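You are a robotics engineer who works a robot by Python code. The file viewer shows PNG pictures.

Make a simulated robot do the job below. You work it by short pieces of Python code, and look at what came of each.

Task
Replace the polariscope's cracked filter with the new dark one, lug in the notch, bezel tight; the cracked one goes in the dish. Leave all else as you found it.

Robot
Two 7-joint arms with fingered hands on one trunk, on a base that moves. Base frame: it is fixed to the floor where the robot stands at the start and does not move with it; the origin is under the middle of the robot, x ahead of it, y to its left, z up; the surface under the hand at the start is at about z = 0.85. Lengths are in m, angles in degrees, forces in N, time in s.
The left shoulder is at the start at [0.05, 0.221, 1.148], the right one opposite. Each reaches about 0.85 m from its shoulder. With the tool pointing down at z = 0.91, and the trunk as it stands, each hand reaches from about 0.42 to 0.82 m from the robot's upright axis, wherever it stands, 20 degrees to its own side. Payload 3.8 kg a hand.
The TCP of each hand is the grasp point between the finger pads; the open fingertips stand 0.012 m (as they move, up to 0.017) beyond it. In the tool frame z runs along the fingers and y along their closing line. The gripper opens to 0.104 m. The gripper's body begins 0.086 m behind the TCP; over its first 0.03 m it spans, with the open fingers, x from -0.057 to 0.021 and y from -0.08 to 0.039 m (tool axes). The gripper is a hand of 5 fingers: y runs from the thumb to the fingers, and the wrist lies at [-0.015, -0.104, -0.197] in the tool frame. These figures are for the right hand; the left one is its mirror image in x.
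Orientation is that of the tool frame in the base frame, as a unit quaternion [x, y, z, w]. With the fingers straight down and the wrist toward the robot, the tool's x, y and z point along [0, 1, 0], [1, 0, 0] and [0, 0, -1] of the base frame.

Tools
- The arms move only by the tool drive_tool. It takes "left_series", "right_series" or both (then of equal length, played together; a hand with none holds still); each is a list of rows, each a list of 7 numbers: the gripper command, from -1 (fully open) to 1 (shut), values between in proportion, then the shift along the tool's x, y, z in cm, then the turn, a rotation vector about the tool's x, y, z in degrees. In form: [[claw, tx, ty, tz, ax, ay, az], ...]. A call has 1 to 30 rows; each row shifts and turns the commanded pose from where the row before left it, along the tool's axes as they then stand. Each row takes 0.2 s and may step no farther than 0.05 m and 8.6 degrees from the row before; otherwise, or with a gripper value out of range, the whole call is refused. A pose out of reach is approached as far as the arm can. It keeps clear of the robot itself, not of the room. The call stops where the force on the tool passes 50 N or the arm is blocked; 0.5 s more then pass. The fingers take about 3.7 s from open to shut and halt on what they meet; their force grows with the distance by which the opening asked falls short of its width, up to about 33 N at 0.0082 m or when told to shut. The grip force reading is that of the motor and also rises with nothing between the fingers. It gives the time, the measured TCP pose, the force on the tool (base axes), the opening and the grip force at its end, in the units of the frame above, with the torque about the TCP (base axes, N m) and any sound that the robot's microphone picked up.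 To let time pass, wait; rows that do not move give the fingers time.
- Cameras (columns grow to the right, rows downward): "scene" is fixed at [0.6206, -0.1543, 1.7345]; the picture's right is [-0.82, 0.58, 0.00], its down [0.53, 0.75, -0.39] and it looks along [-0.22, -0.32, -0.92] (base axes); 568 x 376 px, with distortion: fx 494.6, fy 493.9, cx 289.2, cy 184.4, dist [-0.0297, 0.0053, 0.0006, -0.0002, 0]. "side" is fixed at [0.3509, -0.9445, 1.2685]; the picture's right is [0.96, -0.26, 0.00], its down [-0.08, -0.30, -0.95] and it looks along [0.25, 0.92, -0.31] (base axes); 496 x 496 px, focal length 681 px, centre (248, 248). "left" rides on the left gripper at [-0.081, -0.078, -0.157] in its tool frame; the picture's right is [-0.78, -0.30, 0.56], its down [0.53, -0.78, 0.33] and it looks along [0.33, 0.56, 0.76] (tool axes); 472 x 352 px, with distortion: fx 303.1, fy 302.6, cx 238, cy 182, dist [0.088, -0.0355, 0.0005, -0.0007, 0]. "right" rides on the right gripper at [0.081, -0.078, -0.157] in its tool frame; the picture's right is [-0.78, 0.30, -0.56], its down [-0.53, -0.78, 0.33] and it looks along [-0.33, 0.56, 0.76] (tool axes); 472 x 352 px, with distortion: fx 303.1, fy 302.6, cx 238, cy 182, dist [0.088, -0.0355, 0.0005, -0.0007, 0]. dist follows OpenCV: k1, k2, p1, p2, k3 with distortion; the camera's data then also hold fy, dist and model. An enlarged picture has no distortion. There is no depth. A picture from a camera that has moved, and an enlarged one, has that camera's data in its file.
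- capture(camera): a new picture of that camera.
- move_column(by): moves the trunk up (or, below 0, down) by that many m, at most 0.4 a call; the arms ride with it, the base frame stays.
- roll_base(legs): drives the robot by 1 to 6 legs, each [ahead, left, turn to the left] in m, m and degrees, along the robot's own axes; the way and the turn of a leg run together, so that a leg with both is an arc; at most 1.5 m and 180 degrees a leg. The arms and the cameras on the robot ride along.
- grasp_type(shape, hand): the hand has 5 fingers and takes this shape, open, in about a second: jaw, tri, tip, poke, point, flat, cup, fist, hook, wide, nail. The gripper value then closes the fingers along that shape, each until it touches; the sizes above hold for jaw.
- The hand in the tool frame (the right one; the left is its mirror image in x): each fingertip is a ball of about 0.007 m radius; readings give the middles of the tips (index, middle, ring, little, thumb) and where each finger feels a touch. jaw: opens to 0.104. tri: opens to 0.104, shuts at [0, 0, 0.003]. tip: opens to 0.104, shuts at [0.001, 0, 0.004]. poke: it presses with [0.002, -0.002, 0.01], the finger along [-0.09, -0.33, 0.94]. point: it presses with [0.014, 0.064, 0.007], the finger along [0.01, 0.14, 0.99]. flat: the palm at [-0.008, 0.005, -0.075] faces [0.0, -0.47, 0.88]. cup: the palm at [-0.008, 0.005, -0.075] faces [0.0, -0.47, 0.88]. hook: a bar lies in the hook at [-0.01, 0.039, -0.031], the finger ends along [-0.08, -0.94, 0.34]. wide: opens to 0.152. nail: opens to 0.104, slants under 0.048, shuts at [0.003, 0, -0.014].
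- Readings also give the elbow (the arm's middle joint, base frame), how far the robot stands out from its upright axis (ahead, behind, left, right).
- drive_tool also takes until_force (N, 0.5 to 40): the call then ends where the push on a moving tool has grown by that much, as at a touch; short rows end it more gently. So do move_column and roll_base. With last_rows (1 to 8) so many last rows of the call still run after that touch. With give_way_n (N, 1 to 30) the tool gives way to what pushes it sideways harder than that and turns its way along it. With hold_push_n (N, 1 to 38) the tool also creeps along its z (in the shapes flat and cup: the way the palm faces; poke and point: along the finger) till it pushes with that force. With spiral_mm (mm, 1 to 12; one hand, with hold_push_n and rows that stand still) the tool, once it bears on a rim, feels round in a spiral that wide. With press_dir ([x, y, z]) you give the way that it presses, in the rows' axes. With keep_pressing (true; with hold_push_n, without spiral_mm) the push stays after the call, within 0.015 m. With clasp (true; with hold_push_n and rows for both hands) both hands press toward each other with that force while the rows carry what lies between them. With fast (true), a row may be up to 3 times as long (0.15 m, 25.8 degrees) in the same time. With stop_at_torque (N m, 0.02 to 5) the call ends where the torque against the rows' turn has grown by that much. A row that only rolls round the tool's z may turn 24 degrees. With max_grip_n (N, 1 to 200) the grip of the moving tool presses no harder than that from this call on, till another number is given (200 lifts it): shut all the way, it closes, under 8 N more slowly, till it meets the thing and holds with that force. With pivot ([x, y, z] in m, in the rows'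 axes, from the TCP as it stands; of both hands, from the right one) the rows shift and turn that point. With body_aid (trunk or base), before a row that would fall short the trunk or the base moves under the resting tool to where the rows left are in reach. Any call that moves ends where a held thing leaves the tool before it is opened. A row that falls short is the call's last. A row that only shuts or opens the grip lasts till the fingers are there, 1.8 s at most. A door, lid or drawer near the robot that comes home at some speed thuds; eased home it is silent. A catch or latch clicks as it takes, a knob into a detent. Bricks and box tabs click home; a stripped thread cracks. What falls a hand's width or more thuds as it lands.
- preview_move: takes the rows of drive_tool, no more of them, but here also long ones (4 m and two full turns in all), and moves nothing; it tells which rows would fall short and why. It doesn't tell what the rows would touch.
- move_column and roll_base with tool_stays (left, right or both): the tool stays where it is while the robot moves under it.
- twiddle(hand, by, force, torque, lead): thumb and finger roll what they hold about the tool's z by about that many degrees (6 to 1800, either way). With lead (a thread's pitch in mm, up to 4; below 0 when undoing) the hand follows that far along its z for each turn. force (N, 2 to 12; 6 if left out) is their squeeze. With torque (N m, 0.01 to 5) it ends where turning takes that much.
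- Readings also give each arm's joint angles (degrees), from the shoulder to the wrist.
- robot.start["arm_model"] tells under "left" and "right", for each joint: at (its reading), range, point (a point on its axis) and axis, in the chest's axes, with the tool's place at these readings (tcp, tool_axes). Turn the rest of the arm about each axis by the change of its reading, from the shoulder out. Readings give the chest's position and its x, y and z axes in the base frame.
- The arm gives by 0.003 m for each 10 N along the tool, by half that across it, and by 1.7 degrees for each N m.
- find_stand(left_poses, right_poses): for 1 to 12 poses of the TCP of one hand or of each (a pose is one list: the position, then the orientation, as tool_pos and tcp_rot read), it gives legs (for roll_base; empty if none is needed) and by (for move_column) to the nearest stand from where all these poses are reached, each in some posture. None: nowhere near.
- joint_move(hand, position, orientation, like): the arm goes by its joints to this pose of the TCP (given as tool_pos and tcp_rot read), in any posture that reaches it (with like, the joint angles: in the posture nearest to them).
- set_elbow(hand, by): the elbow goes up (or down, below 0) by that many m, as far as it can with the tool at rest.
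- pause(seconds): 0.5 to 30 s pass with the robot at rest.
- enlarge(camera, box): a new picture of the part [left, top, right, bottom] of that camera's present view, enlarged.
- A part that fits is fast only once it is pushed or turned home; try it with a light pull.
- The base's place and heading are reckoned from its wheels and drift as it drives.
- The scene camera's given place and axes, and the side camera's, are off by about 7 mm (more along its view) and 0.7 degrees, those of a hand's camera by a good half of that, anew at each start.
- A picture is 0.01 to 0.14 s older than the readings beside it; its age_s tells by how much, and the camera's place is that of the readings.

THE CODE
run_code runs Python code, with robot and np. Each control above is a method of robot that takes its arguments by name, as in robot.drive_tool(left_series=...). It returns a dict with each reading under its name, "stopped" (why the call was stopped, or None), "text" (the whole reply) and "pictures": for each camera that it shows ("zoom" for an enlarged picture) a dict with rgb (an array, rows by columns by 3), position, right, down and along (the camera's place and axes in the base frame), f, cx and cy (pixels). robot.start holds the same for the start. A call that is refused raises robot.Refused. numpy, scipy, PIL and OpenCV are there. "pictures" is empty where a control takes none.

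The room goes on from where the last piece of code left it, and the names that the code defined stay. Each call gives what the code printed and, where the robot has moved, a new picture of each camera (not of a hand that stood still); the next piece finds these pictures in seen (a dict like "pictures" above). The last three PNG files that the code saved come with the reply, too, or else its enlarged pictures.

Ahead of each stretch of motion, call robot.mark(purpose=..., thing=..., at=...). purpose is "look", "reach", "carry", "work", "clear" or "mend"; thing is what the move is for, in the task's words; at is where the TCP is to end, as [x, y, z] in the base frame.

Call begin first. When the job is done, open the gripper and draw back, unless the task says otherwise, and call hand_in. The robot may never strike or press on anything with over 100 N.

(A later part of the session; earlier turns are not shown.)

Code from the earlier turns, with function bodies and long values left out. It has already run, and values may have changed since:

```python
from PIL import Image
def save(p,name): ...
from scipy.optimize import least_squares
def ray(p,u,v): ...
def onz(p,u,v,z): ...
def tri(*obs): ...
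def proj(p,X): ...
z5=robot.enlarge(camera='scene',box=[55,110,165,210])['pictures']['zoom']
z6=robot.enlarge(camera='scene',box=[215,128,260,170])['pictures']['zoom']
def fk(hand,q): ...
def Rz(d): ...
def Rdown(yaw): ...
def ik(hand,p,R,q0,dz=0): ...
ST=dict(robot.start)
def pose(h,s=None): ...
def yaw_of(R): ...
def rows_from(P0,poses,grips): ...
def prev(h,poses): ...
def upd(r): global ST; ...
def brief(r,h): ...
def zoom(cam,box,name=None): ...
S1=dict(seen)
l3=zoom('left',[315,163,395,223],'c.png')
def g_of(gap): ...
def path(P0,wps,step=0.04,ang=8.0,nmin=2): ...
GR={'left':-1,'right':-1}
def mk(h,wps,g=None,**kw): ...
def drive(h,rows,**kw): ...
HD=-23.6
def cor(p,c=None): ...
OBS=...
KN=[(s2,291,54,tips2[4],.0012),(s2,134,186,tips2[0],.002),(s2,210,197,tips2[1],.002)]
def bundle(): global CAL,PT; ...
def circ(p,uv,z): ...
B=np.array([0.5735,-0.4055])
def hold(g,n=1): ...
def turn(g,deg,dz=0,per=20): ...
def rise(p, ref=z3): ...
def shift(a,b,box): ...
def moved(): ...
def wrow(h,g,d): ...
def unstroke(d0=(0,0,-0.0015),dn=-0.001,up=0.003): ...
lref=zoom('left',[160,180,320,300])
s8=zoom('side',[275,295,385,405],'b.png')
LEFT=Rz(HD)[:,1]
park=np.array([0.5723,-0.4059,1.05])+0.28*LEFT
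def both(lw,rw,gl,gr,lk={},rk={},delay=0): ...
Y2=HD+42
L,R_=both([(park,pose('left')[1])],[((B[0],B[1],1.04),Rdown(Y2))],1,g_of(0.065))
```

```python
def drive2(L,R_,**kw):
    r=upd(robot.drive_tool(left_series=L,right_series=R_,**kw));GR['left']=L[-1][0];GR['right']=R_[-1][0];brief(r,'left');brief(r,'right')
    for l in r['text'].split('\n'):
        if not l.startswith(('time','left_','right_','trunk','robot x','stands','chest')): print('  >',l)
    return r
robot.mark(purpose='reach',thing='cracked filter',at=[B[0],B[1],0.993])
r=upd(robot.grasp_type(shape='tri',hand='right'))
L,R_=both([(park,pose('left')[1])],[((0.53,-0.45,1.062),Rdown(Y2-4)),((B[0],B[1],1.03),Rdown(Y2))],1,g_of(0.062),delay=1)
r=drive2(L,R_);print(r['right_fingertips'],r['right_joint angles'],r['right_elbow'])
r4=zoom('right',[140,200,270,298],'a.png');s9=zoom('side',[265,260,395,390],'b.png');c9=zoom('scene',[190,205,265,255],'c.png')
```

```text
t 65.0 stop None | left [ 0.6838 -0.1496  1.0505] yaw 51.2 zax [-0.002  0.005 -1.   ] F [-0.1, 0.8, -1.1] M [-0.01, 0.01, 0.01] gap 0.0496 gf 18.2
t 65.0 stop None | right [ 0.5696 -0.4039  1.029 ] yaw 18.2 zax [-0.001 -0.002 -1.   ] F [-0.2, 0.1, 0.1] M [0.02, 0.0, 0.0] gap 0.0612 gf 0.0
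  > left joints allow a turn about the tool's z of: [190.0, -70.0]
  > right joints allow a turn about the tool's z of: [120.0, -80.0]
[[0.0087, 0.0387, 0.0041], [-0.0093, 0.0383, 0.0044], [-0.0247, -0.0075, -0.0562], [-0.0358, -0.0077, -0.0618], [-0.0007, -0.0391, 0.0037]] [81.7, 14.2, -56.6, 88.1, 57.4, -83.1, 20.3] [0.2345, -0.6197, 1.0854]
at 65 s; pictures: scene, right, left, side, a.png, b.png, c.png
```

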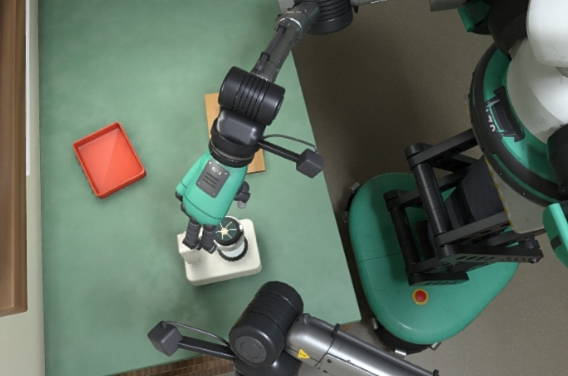

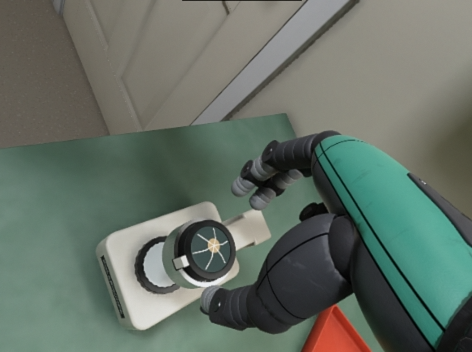

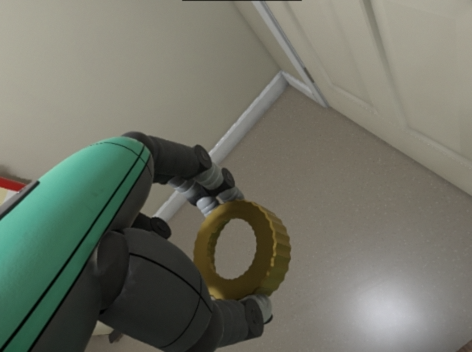

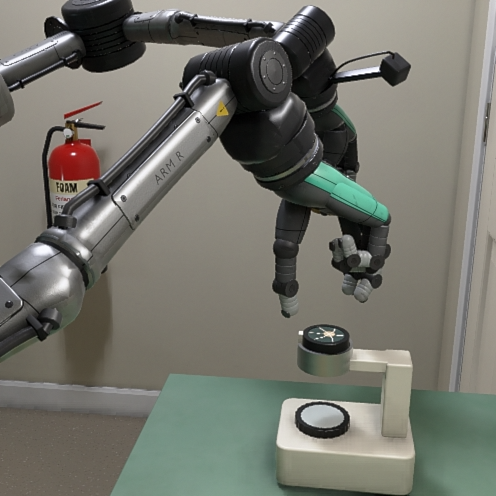

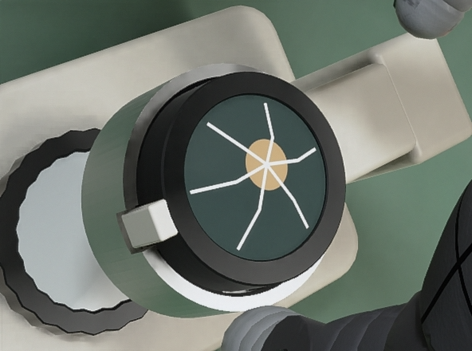

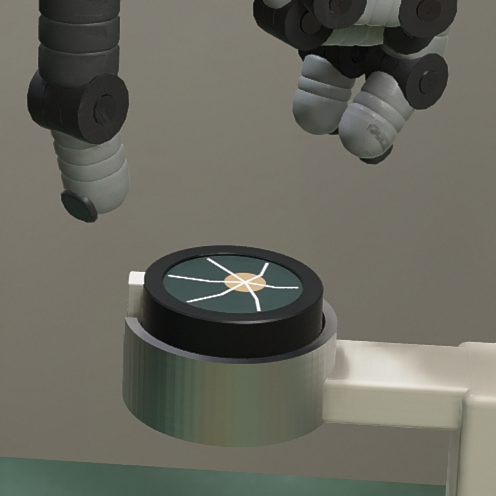

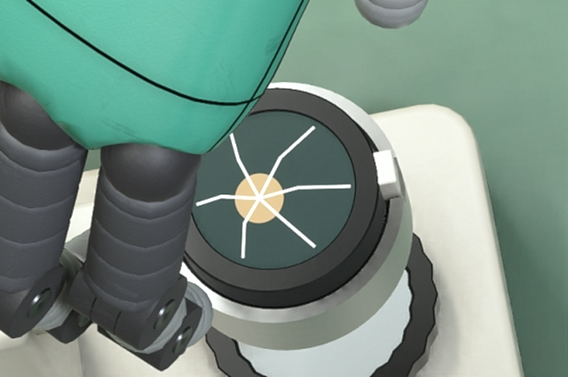

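```python
p,R=pose('right');tips4=np.array(ST['right_fingertips'])@R.T+p;print(proj(cor(s9),tips4[[0,1,4]]),proj(cor(r4),PT['crack']))
OBS['crack']+=[(r4,267,164.5),(c9,259,198),(s9,244,282)]
OBS['c1']=[(r4,191,192.5),(c9,350,186),(s8,153.5,168)]
OBS['c2']=[(r4,238,249),(c9,314.5,127.5),(s8,177,199)]
OBS['c3']=[(r4,307,228),(c9,232,134),(s8,261.5,209)]
OBS['c6']=[(r4,208,124),(c9,315,246),(s8,200,148.5)]
OBS['olug']=[(r4,162,220),(c9,384,166),(s8,117,171)]
KN+=[(s9,97,186,tips4[4],.001),(s9,320,108,tips4[0],.001),(s9,367,131,tips4[1],.001)]
bundle()
from scipy.ndimage import map_coordinates,gaussian_filter
def fitc(p,c,z,r,rng=(0,360),w=0.0015,sign=0,it=3,fixr=False):
    q=cor(p);im=gaussian_filter(p['rgb'].astype(float),(0.8,0.8,0));c=np.array(c[:2],float)
    for k in range(it):
        pts=[]
        for a in np.radians(np.arange(rng[0],rng[1],4)):
            rs=np.linspace(r-w,r+w,61);P=np.c_[c[0]+rs*np.cos(a),c[1]+rs*np.sin(a),np.full(61,z)];uv=proj(q,P)
            if uv.min()<1 or uv[:,0].max()>im.shape[1]-2 or uv[:,1].max()>im.shape[0]-2: continue
            v=np.array([map_coordinates(im[...,i],[uv[:,1],uv[:,0]],order=1) for i in range(3)])
            if sign==2: g=-np.gradient(v[1]-v[0])
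            elif sign: g=sign*np.gradient(v.sum(0))
            else: g=np.linalg.norm(np.gradient(v,axis=1),axis=0)
            pts.append(P[np.argmax(g),:2])
        pts=np.array(pts)
        s=least_squares(lambda x:np.r_[np.linalg.norm(pts-x[:2],axis=1)-(r if fixr else x[2]),(x[2]-r)*1e-3],np.r_[c,r],loss='cauchy',f_scale=.00015,x_scale=.001)
        c,r=s.x[:2],s.x[2];w=max(w*.6,.0007)
    return c,round(r,5),round(float(np.mean(np.abs(s.fun)<.0002)),2)
zt=PT['crack'][2]
for p_ in (r4,c9,s8): print(p_['cam'],'glass',fitc(p_,B,zt,.017,sign=2),)
print('outer',fitc(r4,B,zt,.022,rng=(-110,70),sign=1),fitc(s8,B,zt,.022,rng=(-10,140),sign=1))
for z in (.979,.980,.981,.982,.983):
    print(z,circ(s8,[(102,217),(120,245),(160,264),(230,272),(290,265),(335,247),(353,222)],z))
d=PT['olug'][:2]-B;print(np.degrees(np.arctan2(d[1],d[0])),np.linalg.norm(d))
```

```text
[[318.9705 109.489 ]
 [366.4539 133.6031]
 [ 93.6445 187.4935]] [[243.7229 158.4771]]
crack [ 0.5759 -0.4065  0.9907] [0.0002 0.0002 0.0007]
dark [ 0.4601 -0.5749  0.8712] [0.0006 0.0006 0.0015]
white [ 0.4209 -0.656   0.8713] [0.0008 0.0009 0.0017]
lug [ 0.4434 -0.5909  0.8718] [0.0006 0.0007 0.0016]
bA [ 0.5262 -0.5521  0.855 ] [0.0007 0.0008 0.0019]
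bB [ 0.4375 -0.5091  0.8547] [0.0007 0.0007 0.0019]
bC [ 0.444  -0.7207  0.8574] [0.001  0.0015 0.0022]
bD [ 0.3551 -0.6787  0.8561] [0.0019 0.003  0.0038]
c1 [ 0.5593 -0.3978  0.9905] [0.0004 0.0005 0.0008]
c2 [ 0.5586 -0.4129  0.9905] [0.0004 0.0005 0.0008]
c3 [ 0.5733 -0.4218  0.9905] [0.0004 0.0005 0.0008]
c6 [ 0.5723 -0.3911  0.9905] [0.0004 0.0005 0.0008]
olug [ 0.5512 -0.3972  0.9904] [0.0004 0.0005 0.0008]
[[-0.0043 -0.0035  0.0106 -0.0062 -0.0042  0.0049]
 [-0.0013  0.0012 -0.0018 -0.0042  0.0009 -0.0031]
 [ 0.0015 -0.0069  0.0057 -0.0089  0.0029  0.0035]
 [-0.0025 -0.0025 -0.0079  0.0014  0.0045 -0.0036]] [ 0.0023 -0.0055 -0.0028] rms 0.4198576316330043 max 1.255559100038223
right glass (array([ 0.5729, -0.4062]), np.float64(0.01714), 0.96)
scene glass (array([ 0.5729, -0.4065]), np.float64(0.01699), 0.76)
side glass (array([ 0.5727, -0.4064]), np.float64(0.01676), 0.52)
outer (array([ 0.5729, -0.4062]), np.float64(0.02229), 0.98) (array([ 0.5732, -0.4056]), np.float64(0.02165), 0.9)
0.979 (array([ 0.5742, -0.4002]), np.float64(0.0264), np.float64(0.0007))
0.98 (array([ 0.5734, -0.4021]), np.float64(0.0263), np.float64(0.0007))
0.981 (array([ 0.5726, -0.404 ]), np.float64(0.0262), np.float64(0.0007))
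0.982 (array([ 0.5718, -0.4059]), np.float64(0.0261), np.float64(0.0007))
0.983 (array([ 0.5711, -0.4077]), np.float64(0.026), np.float64(0.0006))
159.53806583544633 0.023768805571791864
at 65 s; pictures: none, as the robot has not moved
```

```python
C=np.array([0.5729,-0.4062])
robot.mark(purpose='reach',thing='cracked filter',at=[C[0],C[1],0.992])
g=g_of(0.054)
r=drive('right',mk('right',[((C[0],C[1],1.008),Rdown(Y2)),((C[0],C[1],0.9925),Rdown(Y2))],g=g,step=0.012)+hold(g,1))
p,R=pose('right');tips5=np.array(ST['right_fingertips'])@R.T+p;print(tips5[[0,1,4]])
r5=zoom('right',[160,180,320,300],'a.png');s10=zoom('side',[270,290,390,410],'b.png')
print(proj(cor(s10),tips5[[0,1,4]]),proj(cor(r5),PT['crack']))
```

```text
t 67.0 stop None | right [ 0.5734 -0.4055  0.9949] yaw 18.6 zax [-0.001 -0.002 -1.   ] F [0.4, 0.1, 0.3] M [0.01, 0.0, -0.02] gap 0.054 gf 0.1
  > right joints allow a turn about the tool's z of: [120.0, -80.0]
[[ 0.6021 -0.3862  0.9903]
 [ 0.6093 -0.4029  0.9899]
 [ 0.5404 -0.4165  0.9922]]
[[316.3756 134.3808]
 [373.8176 162.1678]
 [110.7459 212.7504]] [[225.0019 171.4774]]
at 67 s; pictures: scene, right, side, a.png, b.png
```

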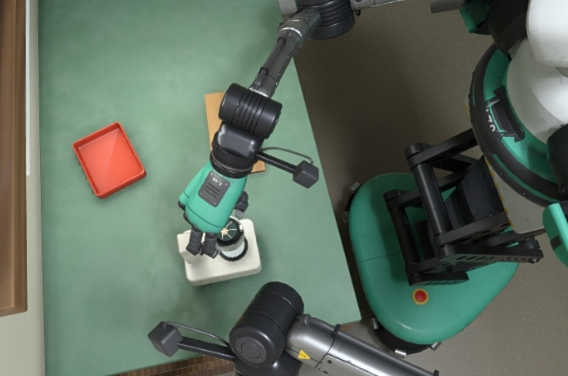

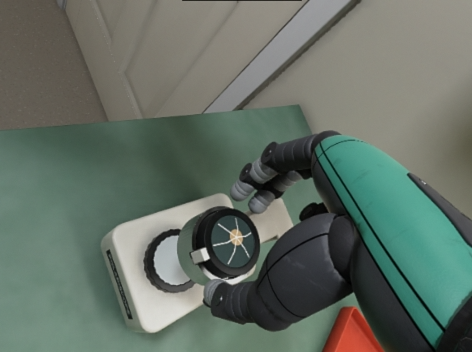

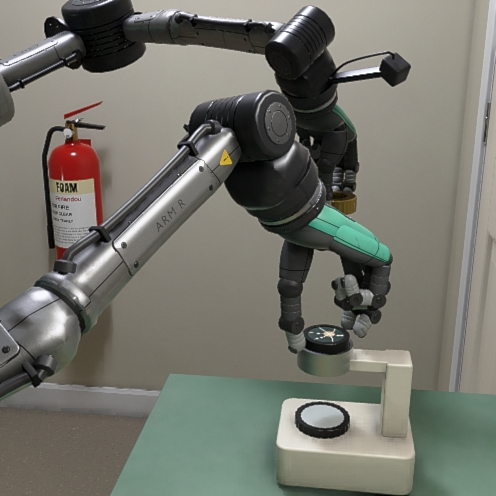

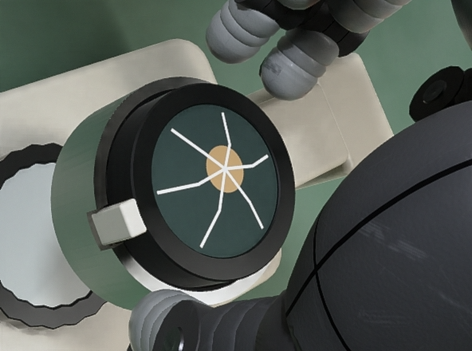

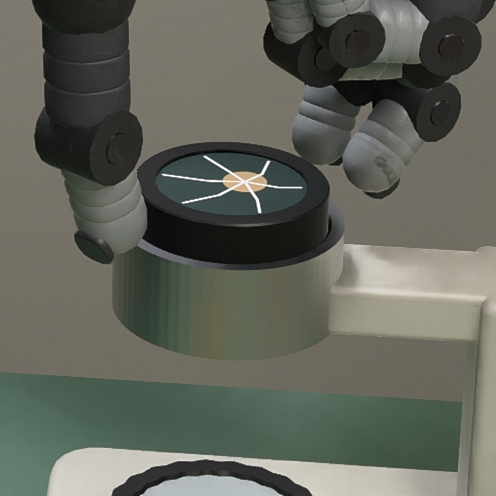

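```python
OBS['crack']+=[(r5,225,169)]
r=drive('right',[wrow('right',g,(-0.0004,-0.0005,-0.0023))]+hold(g,1)+hold(1,2),max_grip_n=10)
p,R=pose('right');tips5=np.array(ST['right_fingertips'])@R.T+p;print(tips5[[0,1,4]],r.get('right_touch'))
r6=zoom('right',[160,180,320,300],'a.png');s11=zoom('side',[270,290,390,410],'b.png')
```

```text
t 69.2 stop None | right [ 0.5733 -0.4072  0.9926] yaw 18.6 zax [-0.001 -0.002 -1.   ] F [0.7, 0.7, 0.9] M [-0.01, 0.0, 0.01] gap 0.0372 gf 9.8
  > right joints allow a turn about the tool's z of: [120.0, -80.0]
[[ 0.595  -0.3912  0.9886]
 [ 0.6006 -0.4079  0.9886]
 [ 0.5464 -0.416   0.9896]] [[0.0065, 0.0209, 0.0046], [-0.0053, 0.0238, 0.0109], None, None, [0.0004, -0.0219, 0.0029]]
at 69 s; pictures: scene, right, side, a.png, b.png
```

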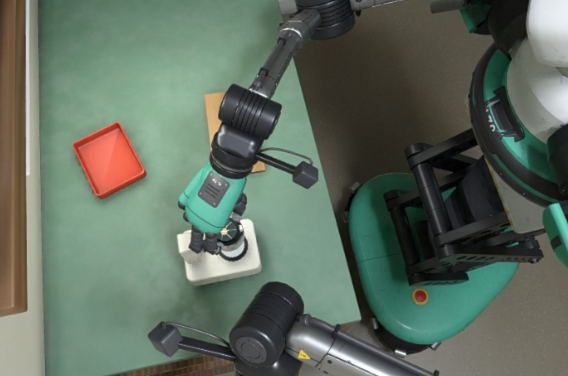

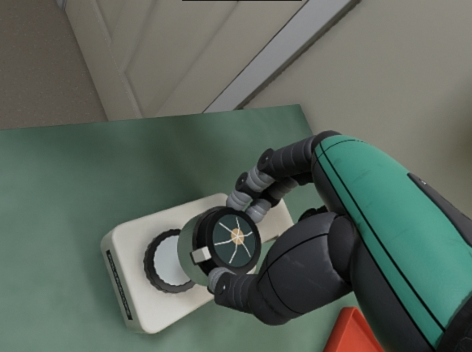

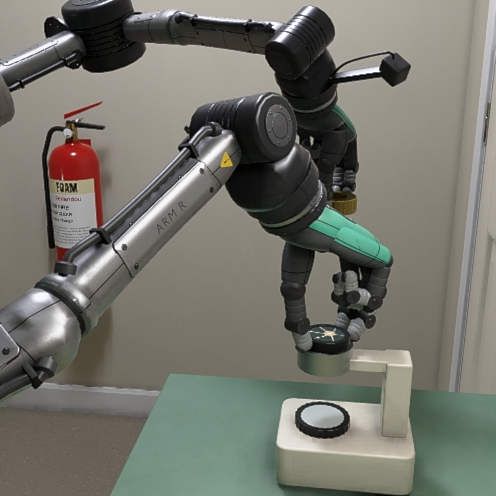

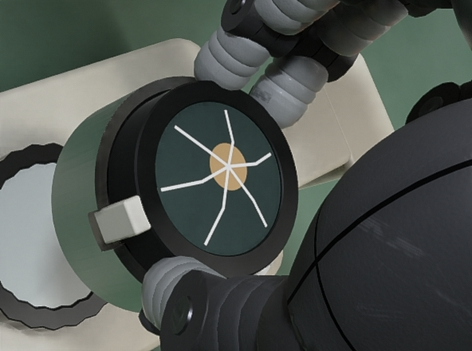

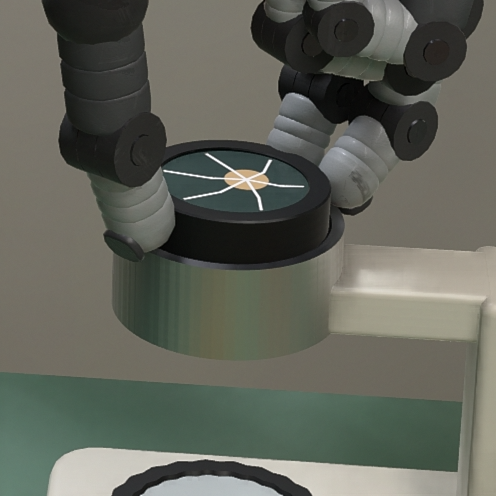

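```python
OLD=pose('right')
D=np.mean([onz(cor(z5),u,v,.87) for u,v in [(143,128),(315,43),(418,233),(236,325)]],0);print(D)
robot.mark(purpose='carry',thing='cracked filter',at=[float(D[0]),float(D[1]),0.87])
r=drive('right',[wrow('right',1,(0,0,d)) for d in (.002,.003,.004,.005,.008,.008)])
print(r.get('right_touch'))
r7=zoom('right',[160,180,320,300],'a.png');s12=zoom('side',[270,270,390,390],'b.png')
```

```text
[ 0.6723 -0.701   0.87  ]
t 70.8 stop None | right [ 0.5734 -0.4054  1.0219] yaw 18.6 zax [-0.001 -0.002 -1.   ] F [0.2, -0.6, -0.1] M [0.01, 0.04, -0.01] gap 0.0372 gf 10.1
  > right joints allow a turn about the tool's z of: [120.0, -80.0]
[[0.007, 0.0211, 0.0035], [-0.0069, 0.02, 0.0042], None, None, [0.0005, -0.0227, 0.0031]]
at 71 s; pictures: scene, right, side, a.png, b.png
```

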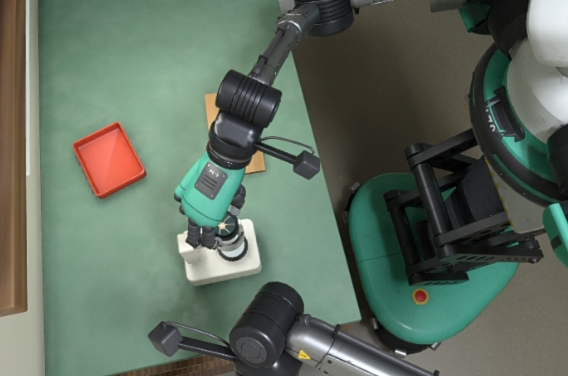

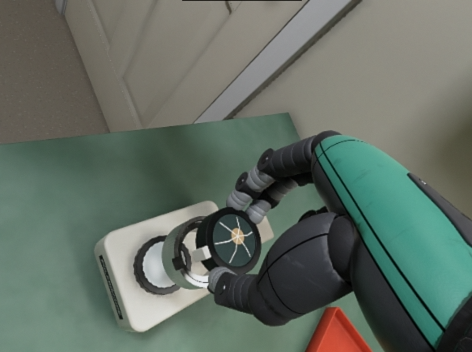

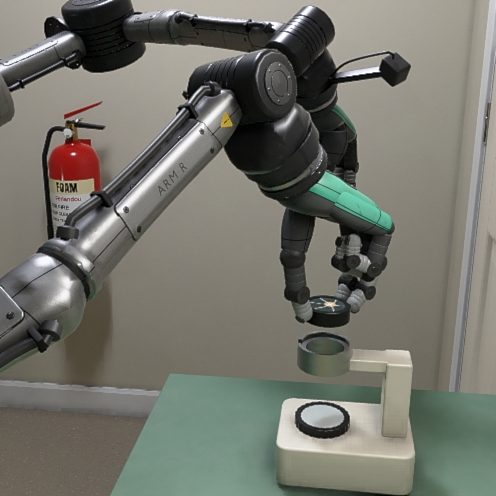

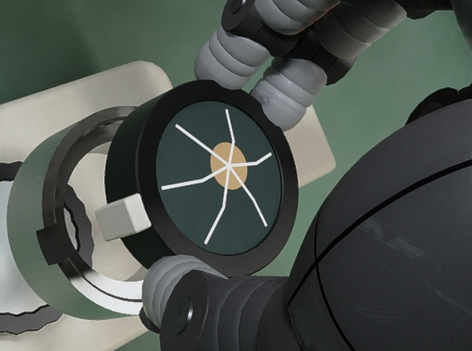

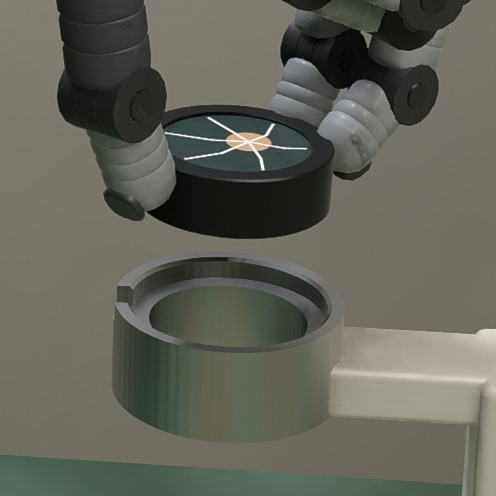

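```python
r8=zoom('right',[145,205,255,288])
pl=dict(S1['left']);pl['cam']='left'
cs=[tri((cor(z5),*a),(cor(pl),*b)) for a,b in [((146,130),(304,32)),((314,47),(344,46)),((413,232),(291,109)),((238,320),(258,89))]]
for c in cs: print(c)
D=np.mean([c[0] for c in cs],0);print(D)
YD=-34
wps=[((0.60,-0.50,1.015),Rdown(0)),((D[0]-0.008,D[1]+0.02,0.945),Rdown(YD+3)),((D[0]-0.002,D[1],0.905),Rdown(YD))]
rows=mk('right',wps,g=1)
t=robot.preview_move(right_series=rows+[[1,0,0,4,0,0,0]])['text'];print(t)
if 'every row' in t:
    r=drive('right',rows);print(r['right_joint angles'],r['right_elbow'])
    c10=zoom('scene',[55,110,165,210],'a.png');c11=zoom('scene',[190,205,265,255],'c.png');r9=zoom('right',[100,130,380,340],'b.png')
```

```text
(array([ 0.7153, -0.7679,  0.8657]), [np.float64(0.0012974617933976778), np.float64(0.0012974617933977034)])
(array([ 0.6206, -0.7606,  0.8676]), [np.float64(0.0006127952572331691), np.float64(0.0006127952572329452)])
(array([ 0.63  , -0.6361,  0.8681]), [np.float64(0.00021760859301945314), np.float64(0.00021760859301914276)])
(array([ 0.7242, -0.6429,  0.8679]), [np.float64(0.0013178641703203433), np.float64(0.0013178641703203535)])
[ 0.6725 -0.7019  0.8673]
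every row is in reach
right fingertips at the last pose, as now bent (base frame): [[0.697, -0.709, 0.861], [0.687, -0.723, 0.861], [0.653, -0.72, 0.93], [0.646, -0.729, 0.935], [0.649, -0.687, 0.862]]
t 73.3 stop None | right [ 0.6699 -0.7036  0.9068] yaw -34.1 zax [ 0.006  0.001 -1.   ] F [-0.1, 0.7, -0.5] M [0.0, 0.02, 0.02] gap 0.0368 gf 9.6
  > right joints allow a turn about the tool's z of: [20.0, -30.0]
[83.6, 9.1, -54.8, 33.1, 35.8, -62.2, 32.7] [0.2482, -0.6016, 1.0929]
at 73 s; pictures: scene, right, side, a.png, c.png, b.png
```

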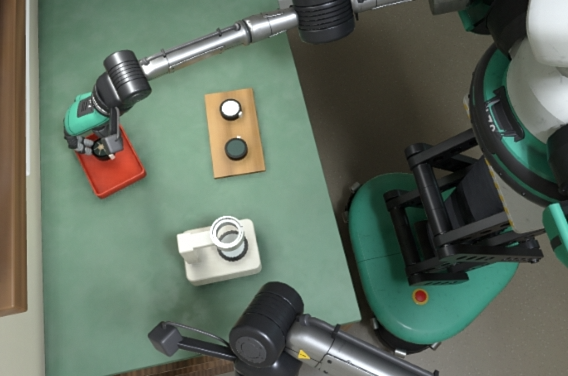

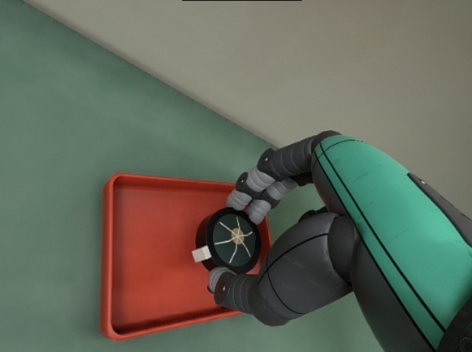

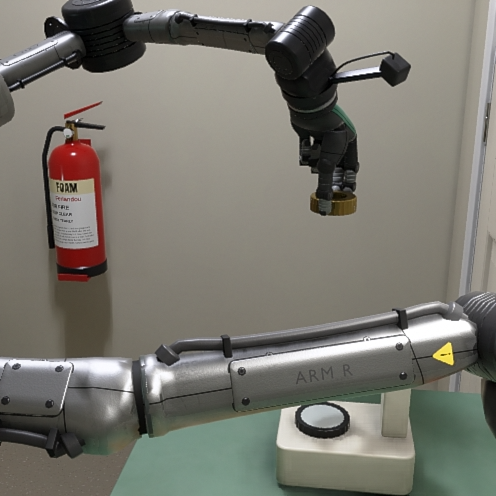

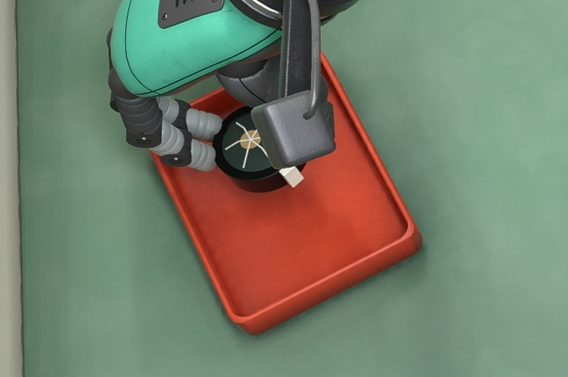

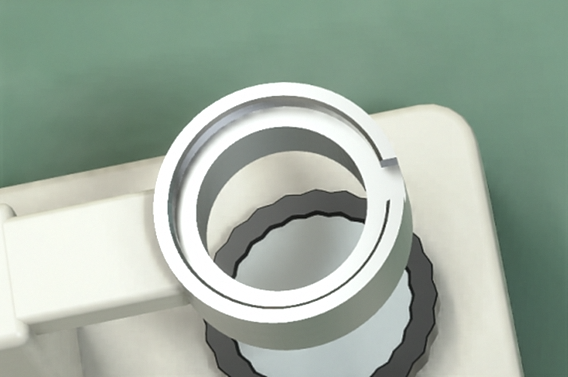

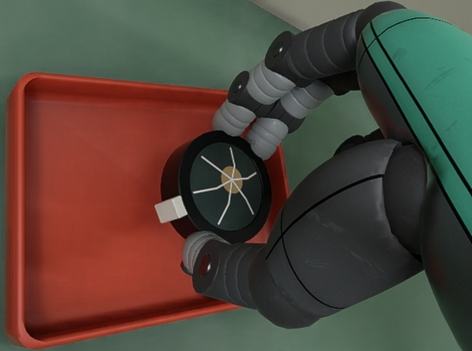

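```python
print(onz(cor(r9),22,78,.867),onz(cor(r9),15,346,.867))
r=drive('right',[wrow('right',1,(0,0,-d)) for d in (.005,.005,.005,.005,.005,.005,.004,.003,.002,.002,.002,.002,.002)],until_force=2.0)
r10=zoom('right',[100,130,380,340],'b.png');print(r.get('right_touch'))
```

```text
[ 0.7303 -0.6403  0.867 ] [ 0.6334 -0.631   0.867 ]
t 75.9 stop stopped in row 10 (right hand): the force on the tool changed by as much as was asked; the commanded pose now lies on the row's line, as far along as the tool got | right [ 0.6717 -0.7021  0.8678] yaw -34.0 zax [ 0.012 -0.001 -1.   ] F [-0.4, -0.3, 1.3] M [0.02, -0.04, -0.03] gap 0.0373 gf 9.9
  > right joints allow a turn about the tool's z of: [10.0, -20.0]
  > stopped in row 10 (right hand): the force on the tool changed by as much as was asked; the commanded pose now lies on the row's line, as far along as the tool got
[[0.007, 0.0207, 0.0032], [-0.0081, 0.0198, 0.003], None, None, [0.001, -0.0217, 0.0032]]
at 76 s; pictures: scene, right, side, b.png
```

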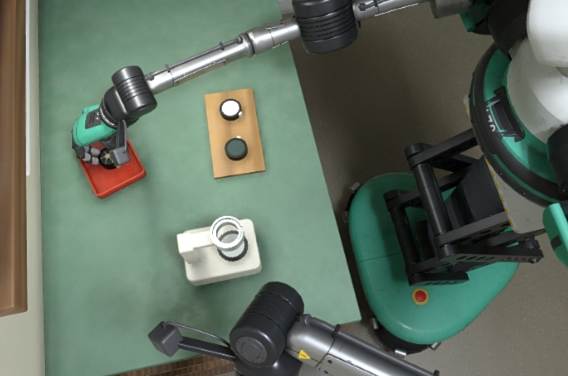

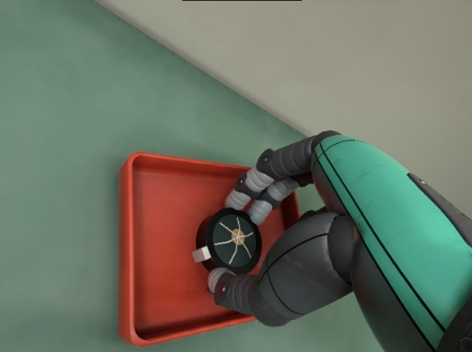

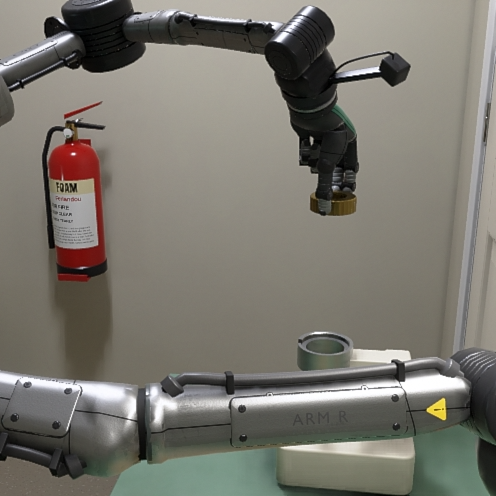

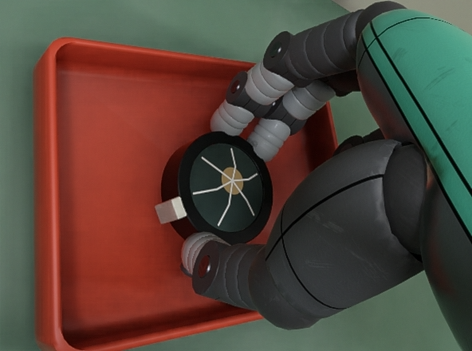

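```python
N=PT['dark'][:2].copy();d=PT['lug'][:2]-N;la=np.degrees(np.arctan2(d[1],d[0]))%360;Y1=18.6+la-157.5;print(la,Y1)
g=g_of(0.051)
p0,Rr=pose('right')
wps=[(p0+[0,0,0.03],Rdown(YD)),((0.57,-0.645,0.935),Rdown(20)),((N[0]+0.004,N[1]-0.003,0.917),Rdown(Y1-5)),((N[0],N[1],0.90),Rdown(Y1))]
rows=mk('right',wps,g=g)
for x in rows[3:]: x[0]=g_of(0.058)
t=robot.preview_move(right_series=rows+[[g,0,0,3,0,0,0]])['text'];print(len(rows),t)
if 'every row' in t:
    robot.mark(purpose='clear',thing='cracked filter',at=[float(p0[0]),float(p0[1]),0.9])
    r=drive('right',hold(g,1))
    robot.mark(purpose='reach',thing='new dark filter',at=[float(N[0]),float(N[1]),0.873])
    r=drive('right',rows);print(r['right_joint angles'],r['right_elbow'])
    r11=zoom('right',[150,195,290,300],'a.png');c12=zoom('scene',[55,110,165,210],'b.png')
```

```text
223.75787765131213 84.85787765131212
17 every row is in reach
right fingertips at the last pose, as now bent (base frame): [[0.453, -0.549, 0.868], [0.471, -0.552, 0.869], [0.486, -0.581, 0.938], [0.497, -0.583, 0.943], [0.457, -0.603, 0.869]]
t 77.4 stop None | right [ 0.6716 -0.7024  0.8688] yaw -34.0 zax [ 0.012 -0.001 -1.   ] F [0.1, 0.3, 0.2] M [-0.01, -0.01, 0.01] gap 0.0508 gf 0.1
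  > right joints allow a turn about the tool's z of: [10.0, -20.0]
t 81.5 stop None | right [ 0.4601 -0.5749  0.9025] yaw 84.8 zax [-0.008  0.004 -1.   ] F [0.3, 0.0, -0.2] M [0.01, 0.0, -0.03] gap 0.0568 gf 0.1
  > right joints allow a turn about the tool's z of: [230.0, -100.0]
[64.0, 32.4, -43.6, 77.7, 92.2, -97.5, -71.7] [0.1483, -0.6862, 1.0237]
at 82 s; pictures: scene, right, side, a.png, b.png
```

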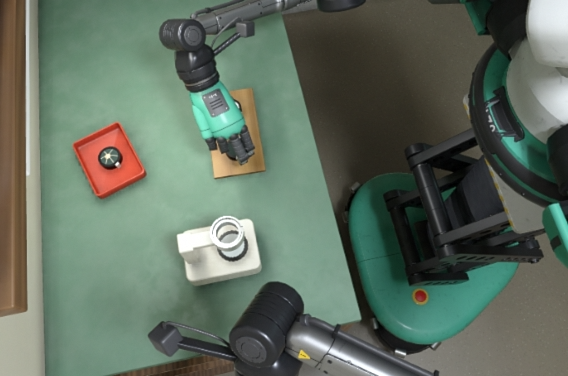

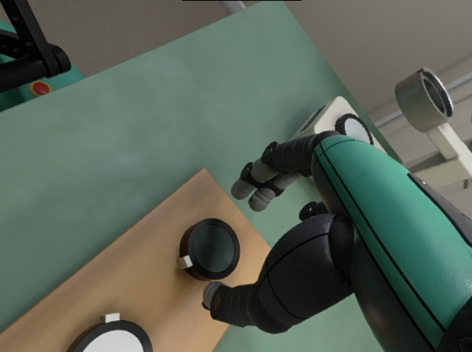

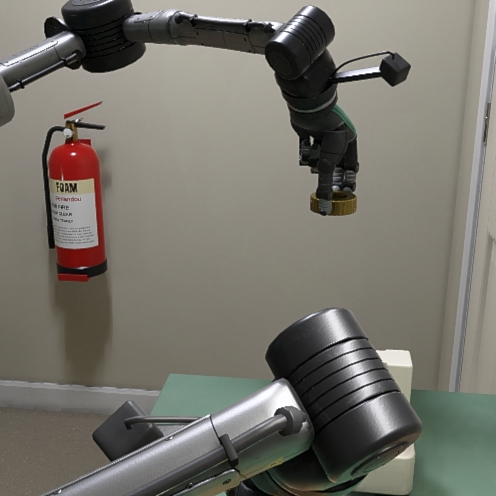

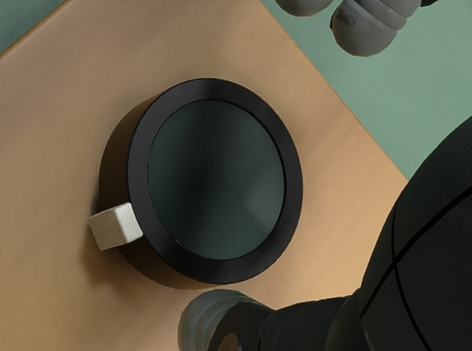

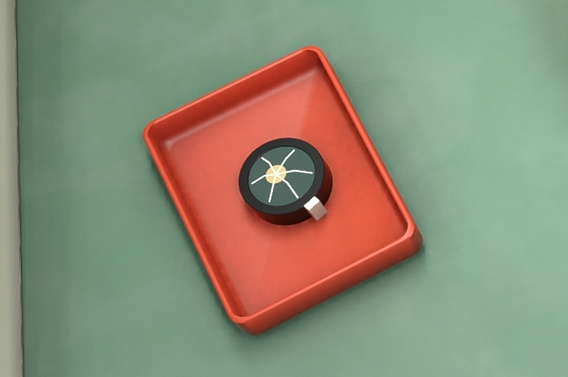

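```python
for z in (.869,.871,.873):
    print(z,circ(r11,[(208,99),(287,185),(224,260),(147,172),(163,122),(260,123),(176,241),(270,238)],z),fitc(r11,N,z,.022,rng=(-40,130),sign=1),onz(cor(r11),128,223,z),onz(cor(z6),269.5,175.5,z),onz(cor(l3),220.5,167,z))
```

```text
0.869 (array([ 0.4616, -0.5747]), np.float64(0.0175), np.float64(0.0002)) (array([ 0.4613, -0.5748]), np.float64(0.02236), 1.0) [ 0.4445 -0.5916  0.869 ] [ 0.4597 -0.5762  0.869 ] [ 0.4609 -0.5751  0.869 ]
0.871 (array([ 0.4607, -0.5755]), np.float64(0.0173), np.float64(0.0002)) (array([ 0.4603, -0.5755]), np.float64(0.02213), 1.0) [ 0.4437 -0.5922  0.871 ] [ 0.4601 -0.5752  0.871 ] [ 0.4601 -0.5749  0.871 ]
0.873 (array([ 0.4597, -0.5763]), np.float64(0.0171), np.float64(0.0002)) (array([ 0.4594, -0.5763]), np.float64(0.0219), 1.0) [ 0.443  -0.5928  0.873 ] [ 0.4605 -0.5743  0.873 ] [ 0.4592 -0.5747  0.873 ]
at 82 s; pictures: none, as the robot has not moved
```

```python
N=np.array([0.4603,-0.5754]);Y1=85.8
g=g_of(0.054)
r=drive('right',mk('right',[((N[0],N[1],0.8715),Rdown(Y1))],g=g,step=0.012)+hold(g,1))
p,R=pose('right');print((np.array(ST['right_fingertips'])@R.T+p)[[0,1,4]])
r12=zoom('right',[160,180,320,300],'a.png');print(fitc(r12,N,.871,.022,rng=(-40,130),sign=1))
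```

```text
t 82.7 stop None | right [ 0.4604 -0.5757  0.8705] yaw 85.5 zax [-0.    -0.004 -1.   ] F [0.5, 0.2, -0.2] M [-0.03, -0.01, 0.03] gap 0.0542 gf 0.0
  > right joints allow a turn about the tool's z of: [150.0, -100.0]
[[ 0.455  -0.5409  0.8666]
 [ 0.4715 -0.542   0.8673]
 [ 0.4572 -0.6111  0.8677]]
(array([ 0.4603, -0.5754]), np.float64(0.02212), 0.84)
at 83 s; pictures: scene, right, side, a.png
```

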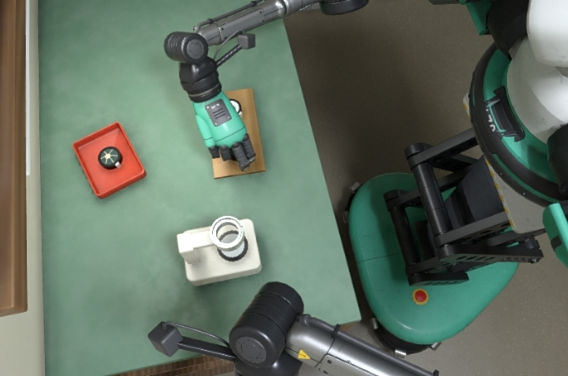

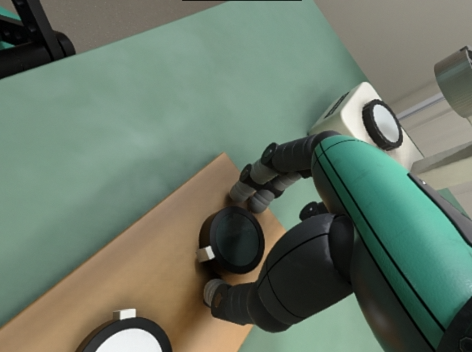

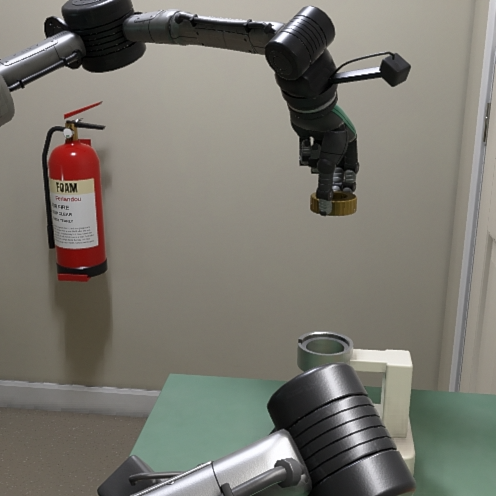

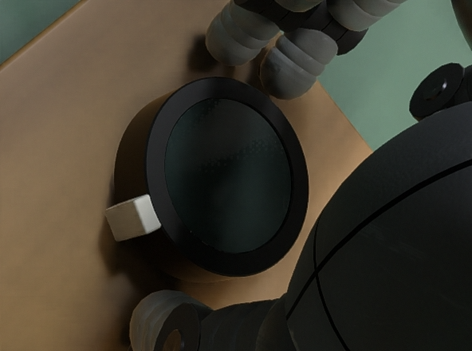

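```python
r=drive('right',[wrow('right',1,(0,0,0.0013))]+hold(1,2),max_grip_n=10)
print(r.get('right_touch'))
r13=zoom('right',[160,180,320,300])
def bright(p,name,gm=0.55): Image.fromarray((255*(p['rgb']/255.)**gm).astype(np.uint8)).save(name)
bright(r13,'a.png');bright(r7,'b.png')
```

```text
t 83.8 stop None | right [ 0.4597 -0.5759  0.8722] yaw 85.5 zax [ 0.002 -0.004 -1.   ] F [1.1, 0.2, -0.8] M [0.02, 0.0, 0.0] gap 0.0399 gf 7.3
  > right joints allow a turn about the tool's z of: [150.0, -100.0]
[[0.0068, 0.0204, 0.0041], [-0.0076, 0.0207, 0.0042], None, None, [0.0011, -0.0217, 0.003]]
at 84 s; pictures: scene, right, side, a.png, b.png
```

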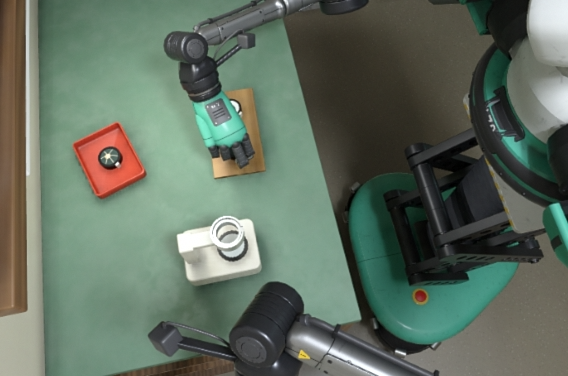

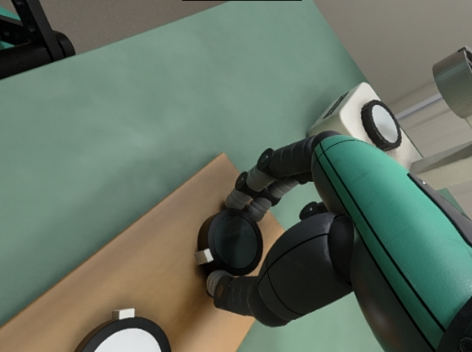

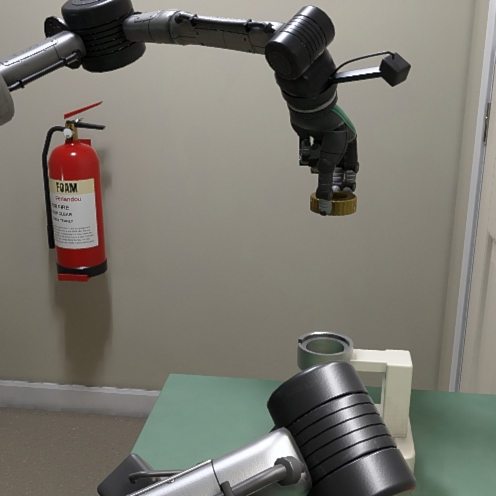

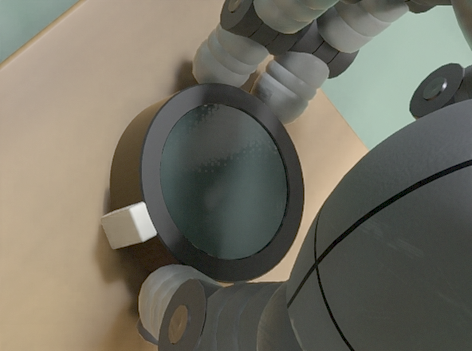

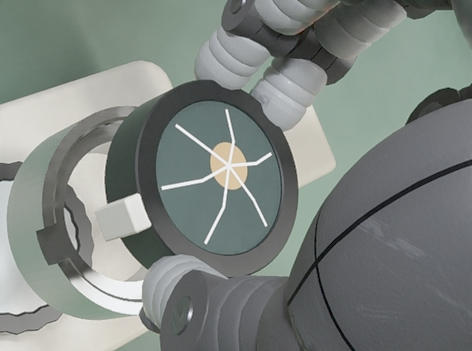

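```python
p0,Rr=pose('right')
wps=[(p0+[0,0,0.025],Rdown(Y1)),((0.485,-0.535,0.995),Rdown(58)),((0.55,-0.435,1.03),Rdown(24)),((C[0],C[1],1.016),Rdown(18.6))]
rows=hold(1,2)+mk('right',wps,g=1,step=0.03)
t=robot.preview_move(right_series=rows)['text'];print(len(rows),t)
if 'every row' in t:
    robot.mark(purpose='carry',thing='new dark filter',at=[float(C[0]),float(C[1]),0.993])
    r=drive('right',rows+hold(1,1));print(r['right_joint angles'],r.get('right_touch'))
    r14=zoom('right',[160,180,320,300],'a.png');s13=zoom('side',[270,270,390,390],'b.png');c13=zoom('scene',[190,205,265,255],'c.png')
```

```text
14 every row is in reach
right fingertips at the last pose, as now bent (base frame): [[0.594, -0.389, 1.012], [0.601, -0.404, 1.012], [0.574, -0.431, 1.071], [0.577, -0.443, 1.078], [0.546, -0.415, 1.013]]
t 87.1 stop None | right [ 0.5742 -0.4053  1.0172] yaw 18.8 zax [-0.006  0.002 -1.   ] F [-0.7, -0.1, 0.2] M [-0.05, -0.05, -0.01] gap 0.0371 gf 10.0
  > right joints allow a turn about the tool's z of: [120.0, -80.0]
[79.0, 13.2, -54.7, 87.2, 55.6, -83.1, 18.1] [[0.0068, 0.0206, 0.0037], [-0.008, 0.0216, 0.0024], None, None, [-0.0004, -0.0222, 0.0035]]
at 87 s; pictures: scene, right, side, a.png, b.png, c.png
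```

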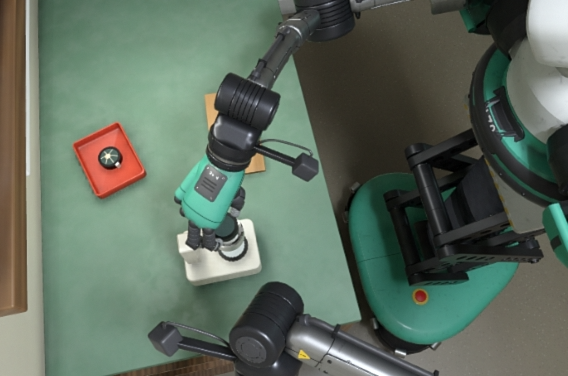

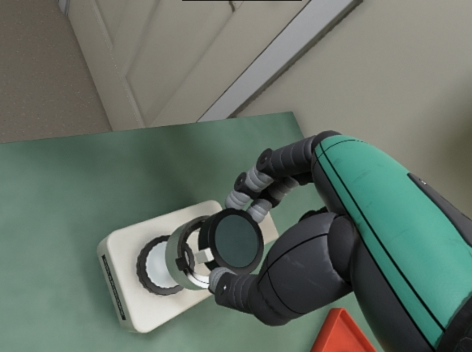

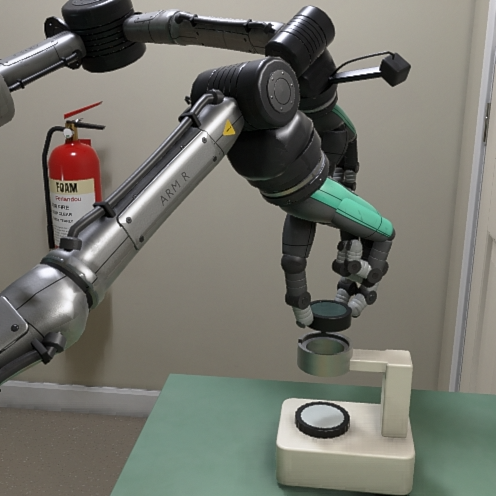

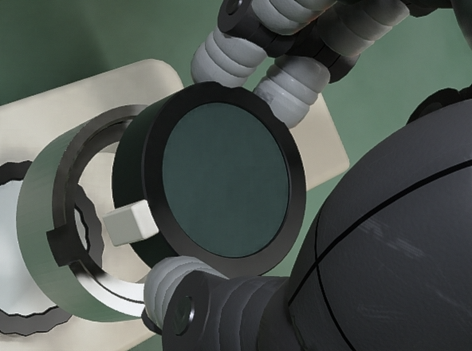

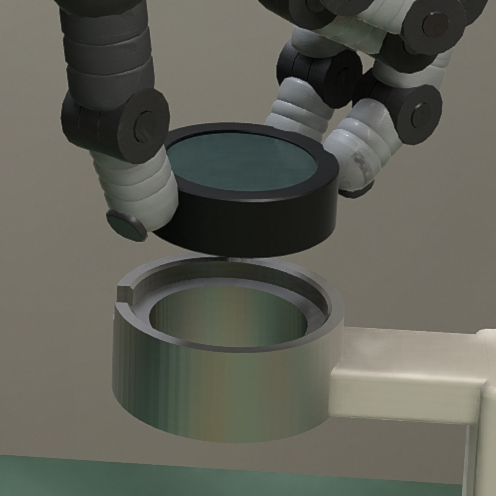

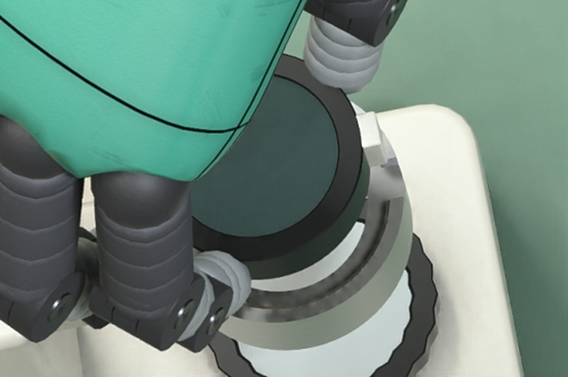

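```python
for z in (1.0145,1.0155,1.0165):
    a=fitc(r14,(.575,-.405),z,.017,sign=2);print(z,'R',a,'Sc',fitc(c13,(.575,-.405),z,.017,rng=(30,210),sign=2,fixr=True),'Si',fitc(s13,(.575,-.405),z,.0168,rng=(-170,130),sign=2,fixr=True))
    d=onz(cor(r14),144,220,z)[:2]-a[0];print('lug',np.degrees(np.arctan2(d[1],d[0])),np.linalg.norm(d), onz(cor(c13),369,129,z))
a=fitc(r5,C,.9907,.017,sign=2);d=onz(cor(r5),132.5,217.5,.9907)[:2]-a[0];print('old',a,np.degrees(np.arctan2(d[1],d[0])))
for p_,uv in ((r14,[(46.5,232),(58,266)]),(r7,[(36,232),(47,266)])):
    P=[onz(cor(p_),u,v,.9815)[:2]-C for u,v in uv];print('notch',[np.degrees(np.arctan2(x[1],x[0])) for x in P],[np.linalg.norm(x) for x in P],np.linalg.norm(P[0]-P[1]))
P=[onz(cor(r14),u,v,1.0155)[:2] for u,v in [(130,206),(141,239)]];print('lug width',np.linalg.norm(P[0]-P[1]))
print('seat',fitc(c11,C,.9815,.026,sign=-1))
```

```text
1.0145 R (array([ 0.5751, -0.4058]), np.float64(0.0171), 0.86) Sc (array([ 0.5737, -0.4069]), np.float64(0.017), 1.0) Si (array([ 0.5754, -0.4024]), np.float64(0.0168), 0.49)
lug 158.7641523232608 0.023731552886512432 [ 0.5518 -0.3979  1.0145]
1.0155 R (array([ 0.5745, -0.4055]), np.float64(0.01699), 0.86) Sc (array([ 0.5738, -0.4066]), np.float64(0.017), 1.0) Si (array([ 0.5745, -0.4046]), np.float64(0.0168), 0.53)
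lug 158.7737313125726 0.023587244520877196 [ 0.5519 -0.3975  1.0155]
1.0165 R (array([ 0.5738, -0.4052]), np.float64(0.01689), 0.86) Sc (array([ 0.5739, -0.4063]), np.float64(0.017), 1.0) Si (array([ 0.5736, -0.4066]), np.float64(0.0168), 0.43)
lug 158.77201452564552 0.02344485570062259 [ 0.552  -0.3972  1.0165]
old (array([ 0.5731, -0.406 ]), np.float64(0.01693), 0.93) 157.17730699757266
notch [np.float64(146.64232809093392), np.float64(163.0921562856836)] [np.float64(0.028470954428905532), np.float64(0.028436893756511726)] 0.008141267150707846
notch [np.float64(149.88355488486144), np.float64(166.70813858250742)] [np.float64(0.027853336938983963), np.float64(0.028435572056061377)] 0.008254918542646967
lug width 0.006977331413711189
seat (array([ 0.5727, -0.4066]), np.float64(0.02613), 0.93)
at 87 s; pictures: none, as the robot has not moved
```

```python
def wr(h,g,d,yaw=0):
    x=wrow(h,g,d);x[6]=-yaw;return x
r=drive('right',[wr('right',1,(-.0006,-.0004,-.006),-0.8),wr('right',1,(-.0006,-.0003,-.007),-0.7),wr('right',1,(0,0,-.005))]+hold(1,2))
r15=zoom('right',[160,180,320,300],'a.png');s14=zoom('side',[275,295,385,405],'b.png');c14=zoom('scene',[190,205,265,255],'c.png')
z=pose('right')[0][2]-0.0012
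print(z,'R',fitc(r15,C,z,.017,sign=2),'Sc',fitc(c14,C,z,.017,rng=(30,210),sign=2,fixr=True),'Si',fitc(s14,C,z,.0168,rng=(-170,130),sign=2,fixr=True))
```

```text
t 88.2 stop None | right [ 0.5719 -0.4054  0.9987] yaw 17.6 zax [-0.002  0.001 -1.   ] F [0.4, -0.1, 0.9] M [0.04, 0.0, -0.03] gap 0.0371 gf 9.8
  > right joints allow a turn about the tool's z of: [120.0, -80.0]
0.9975 R (array([ 0.5736, -0.4058]), np.float64(0.01706), 0.88) Sc (array([ 0.5724, -0.4074]), np.float64(0.017), 0.98) Si (array([ 0.5731, -0.4055]), np.float64(0.0168), 0.53)
at 88 s; pictures: scene, right, side, a.png, b.png, c.png
```

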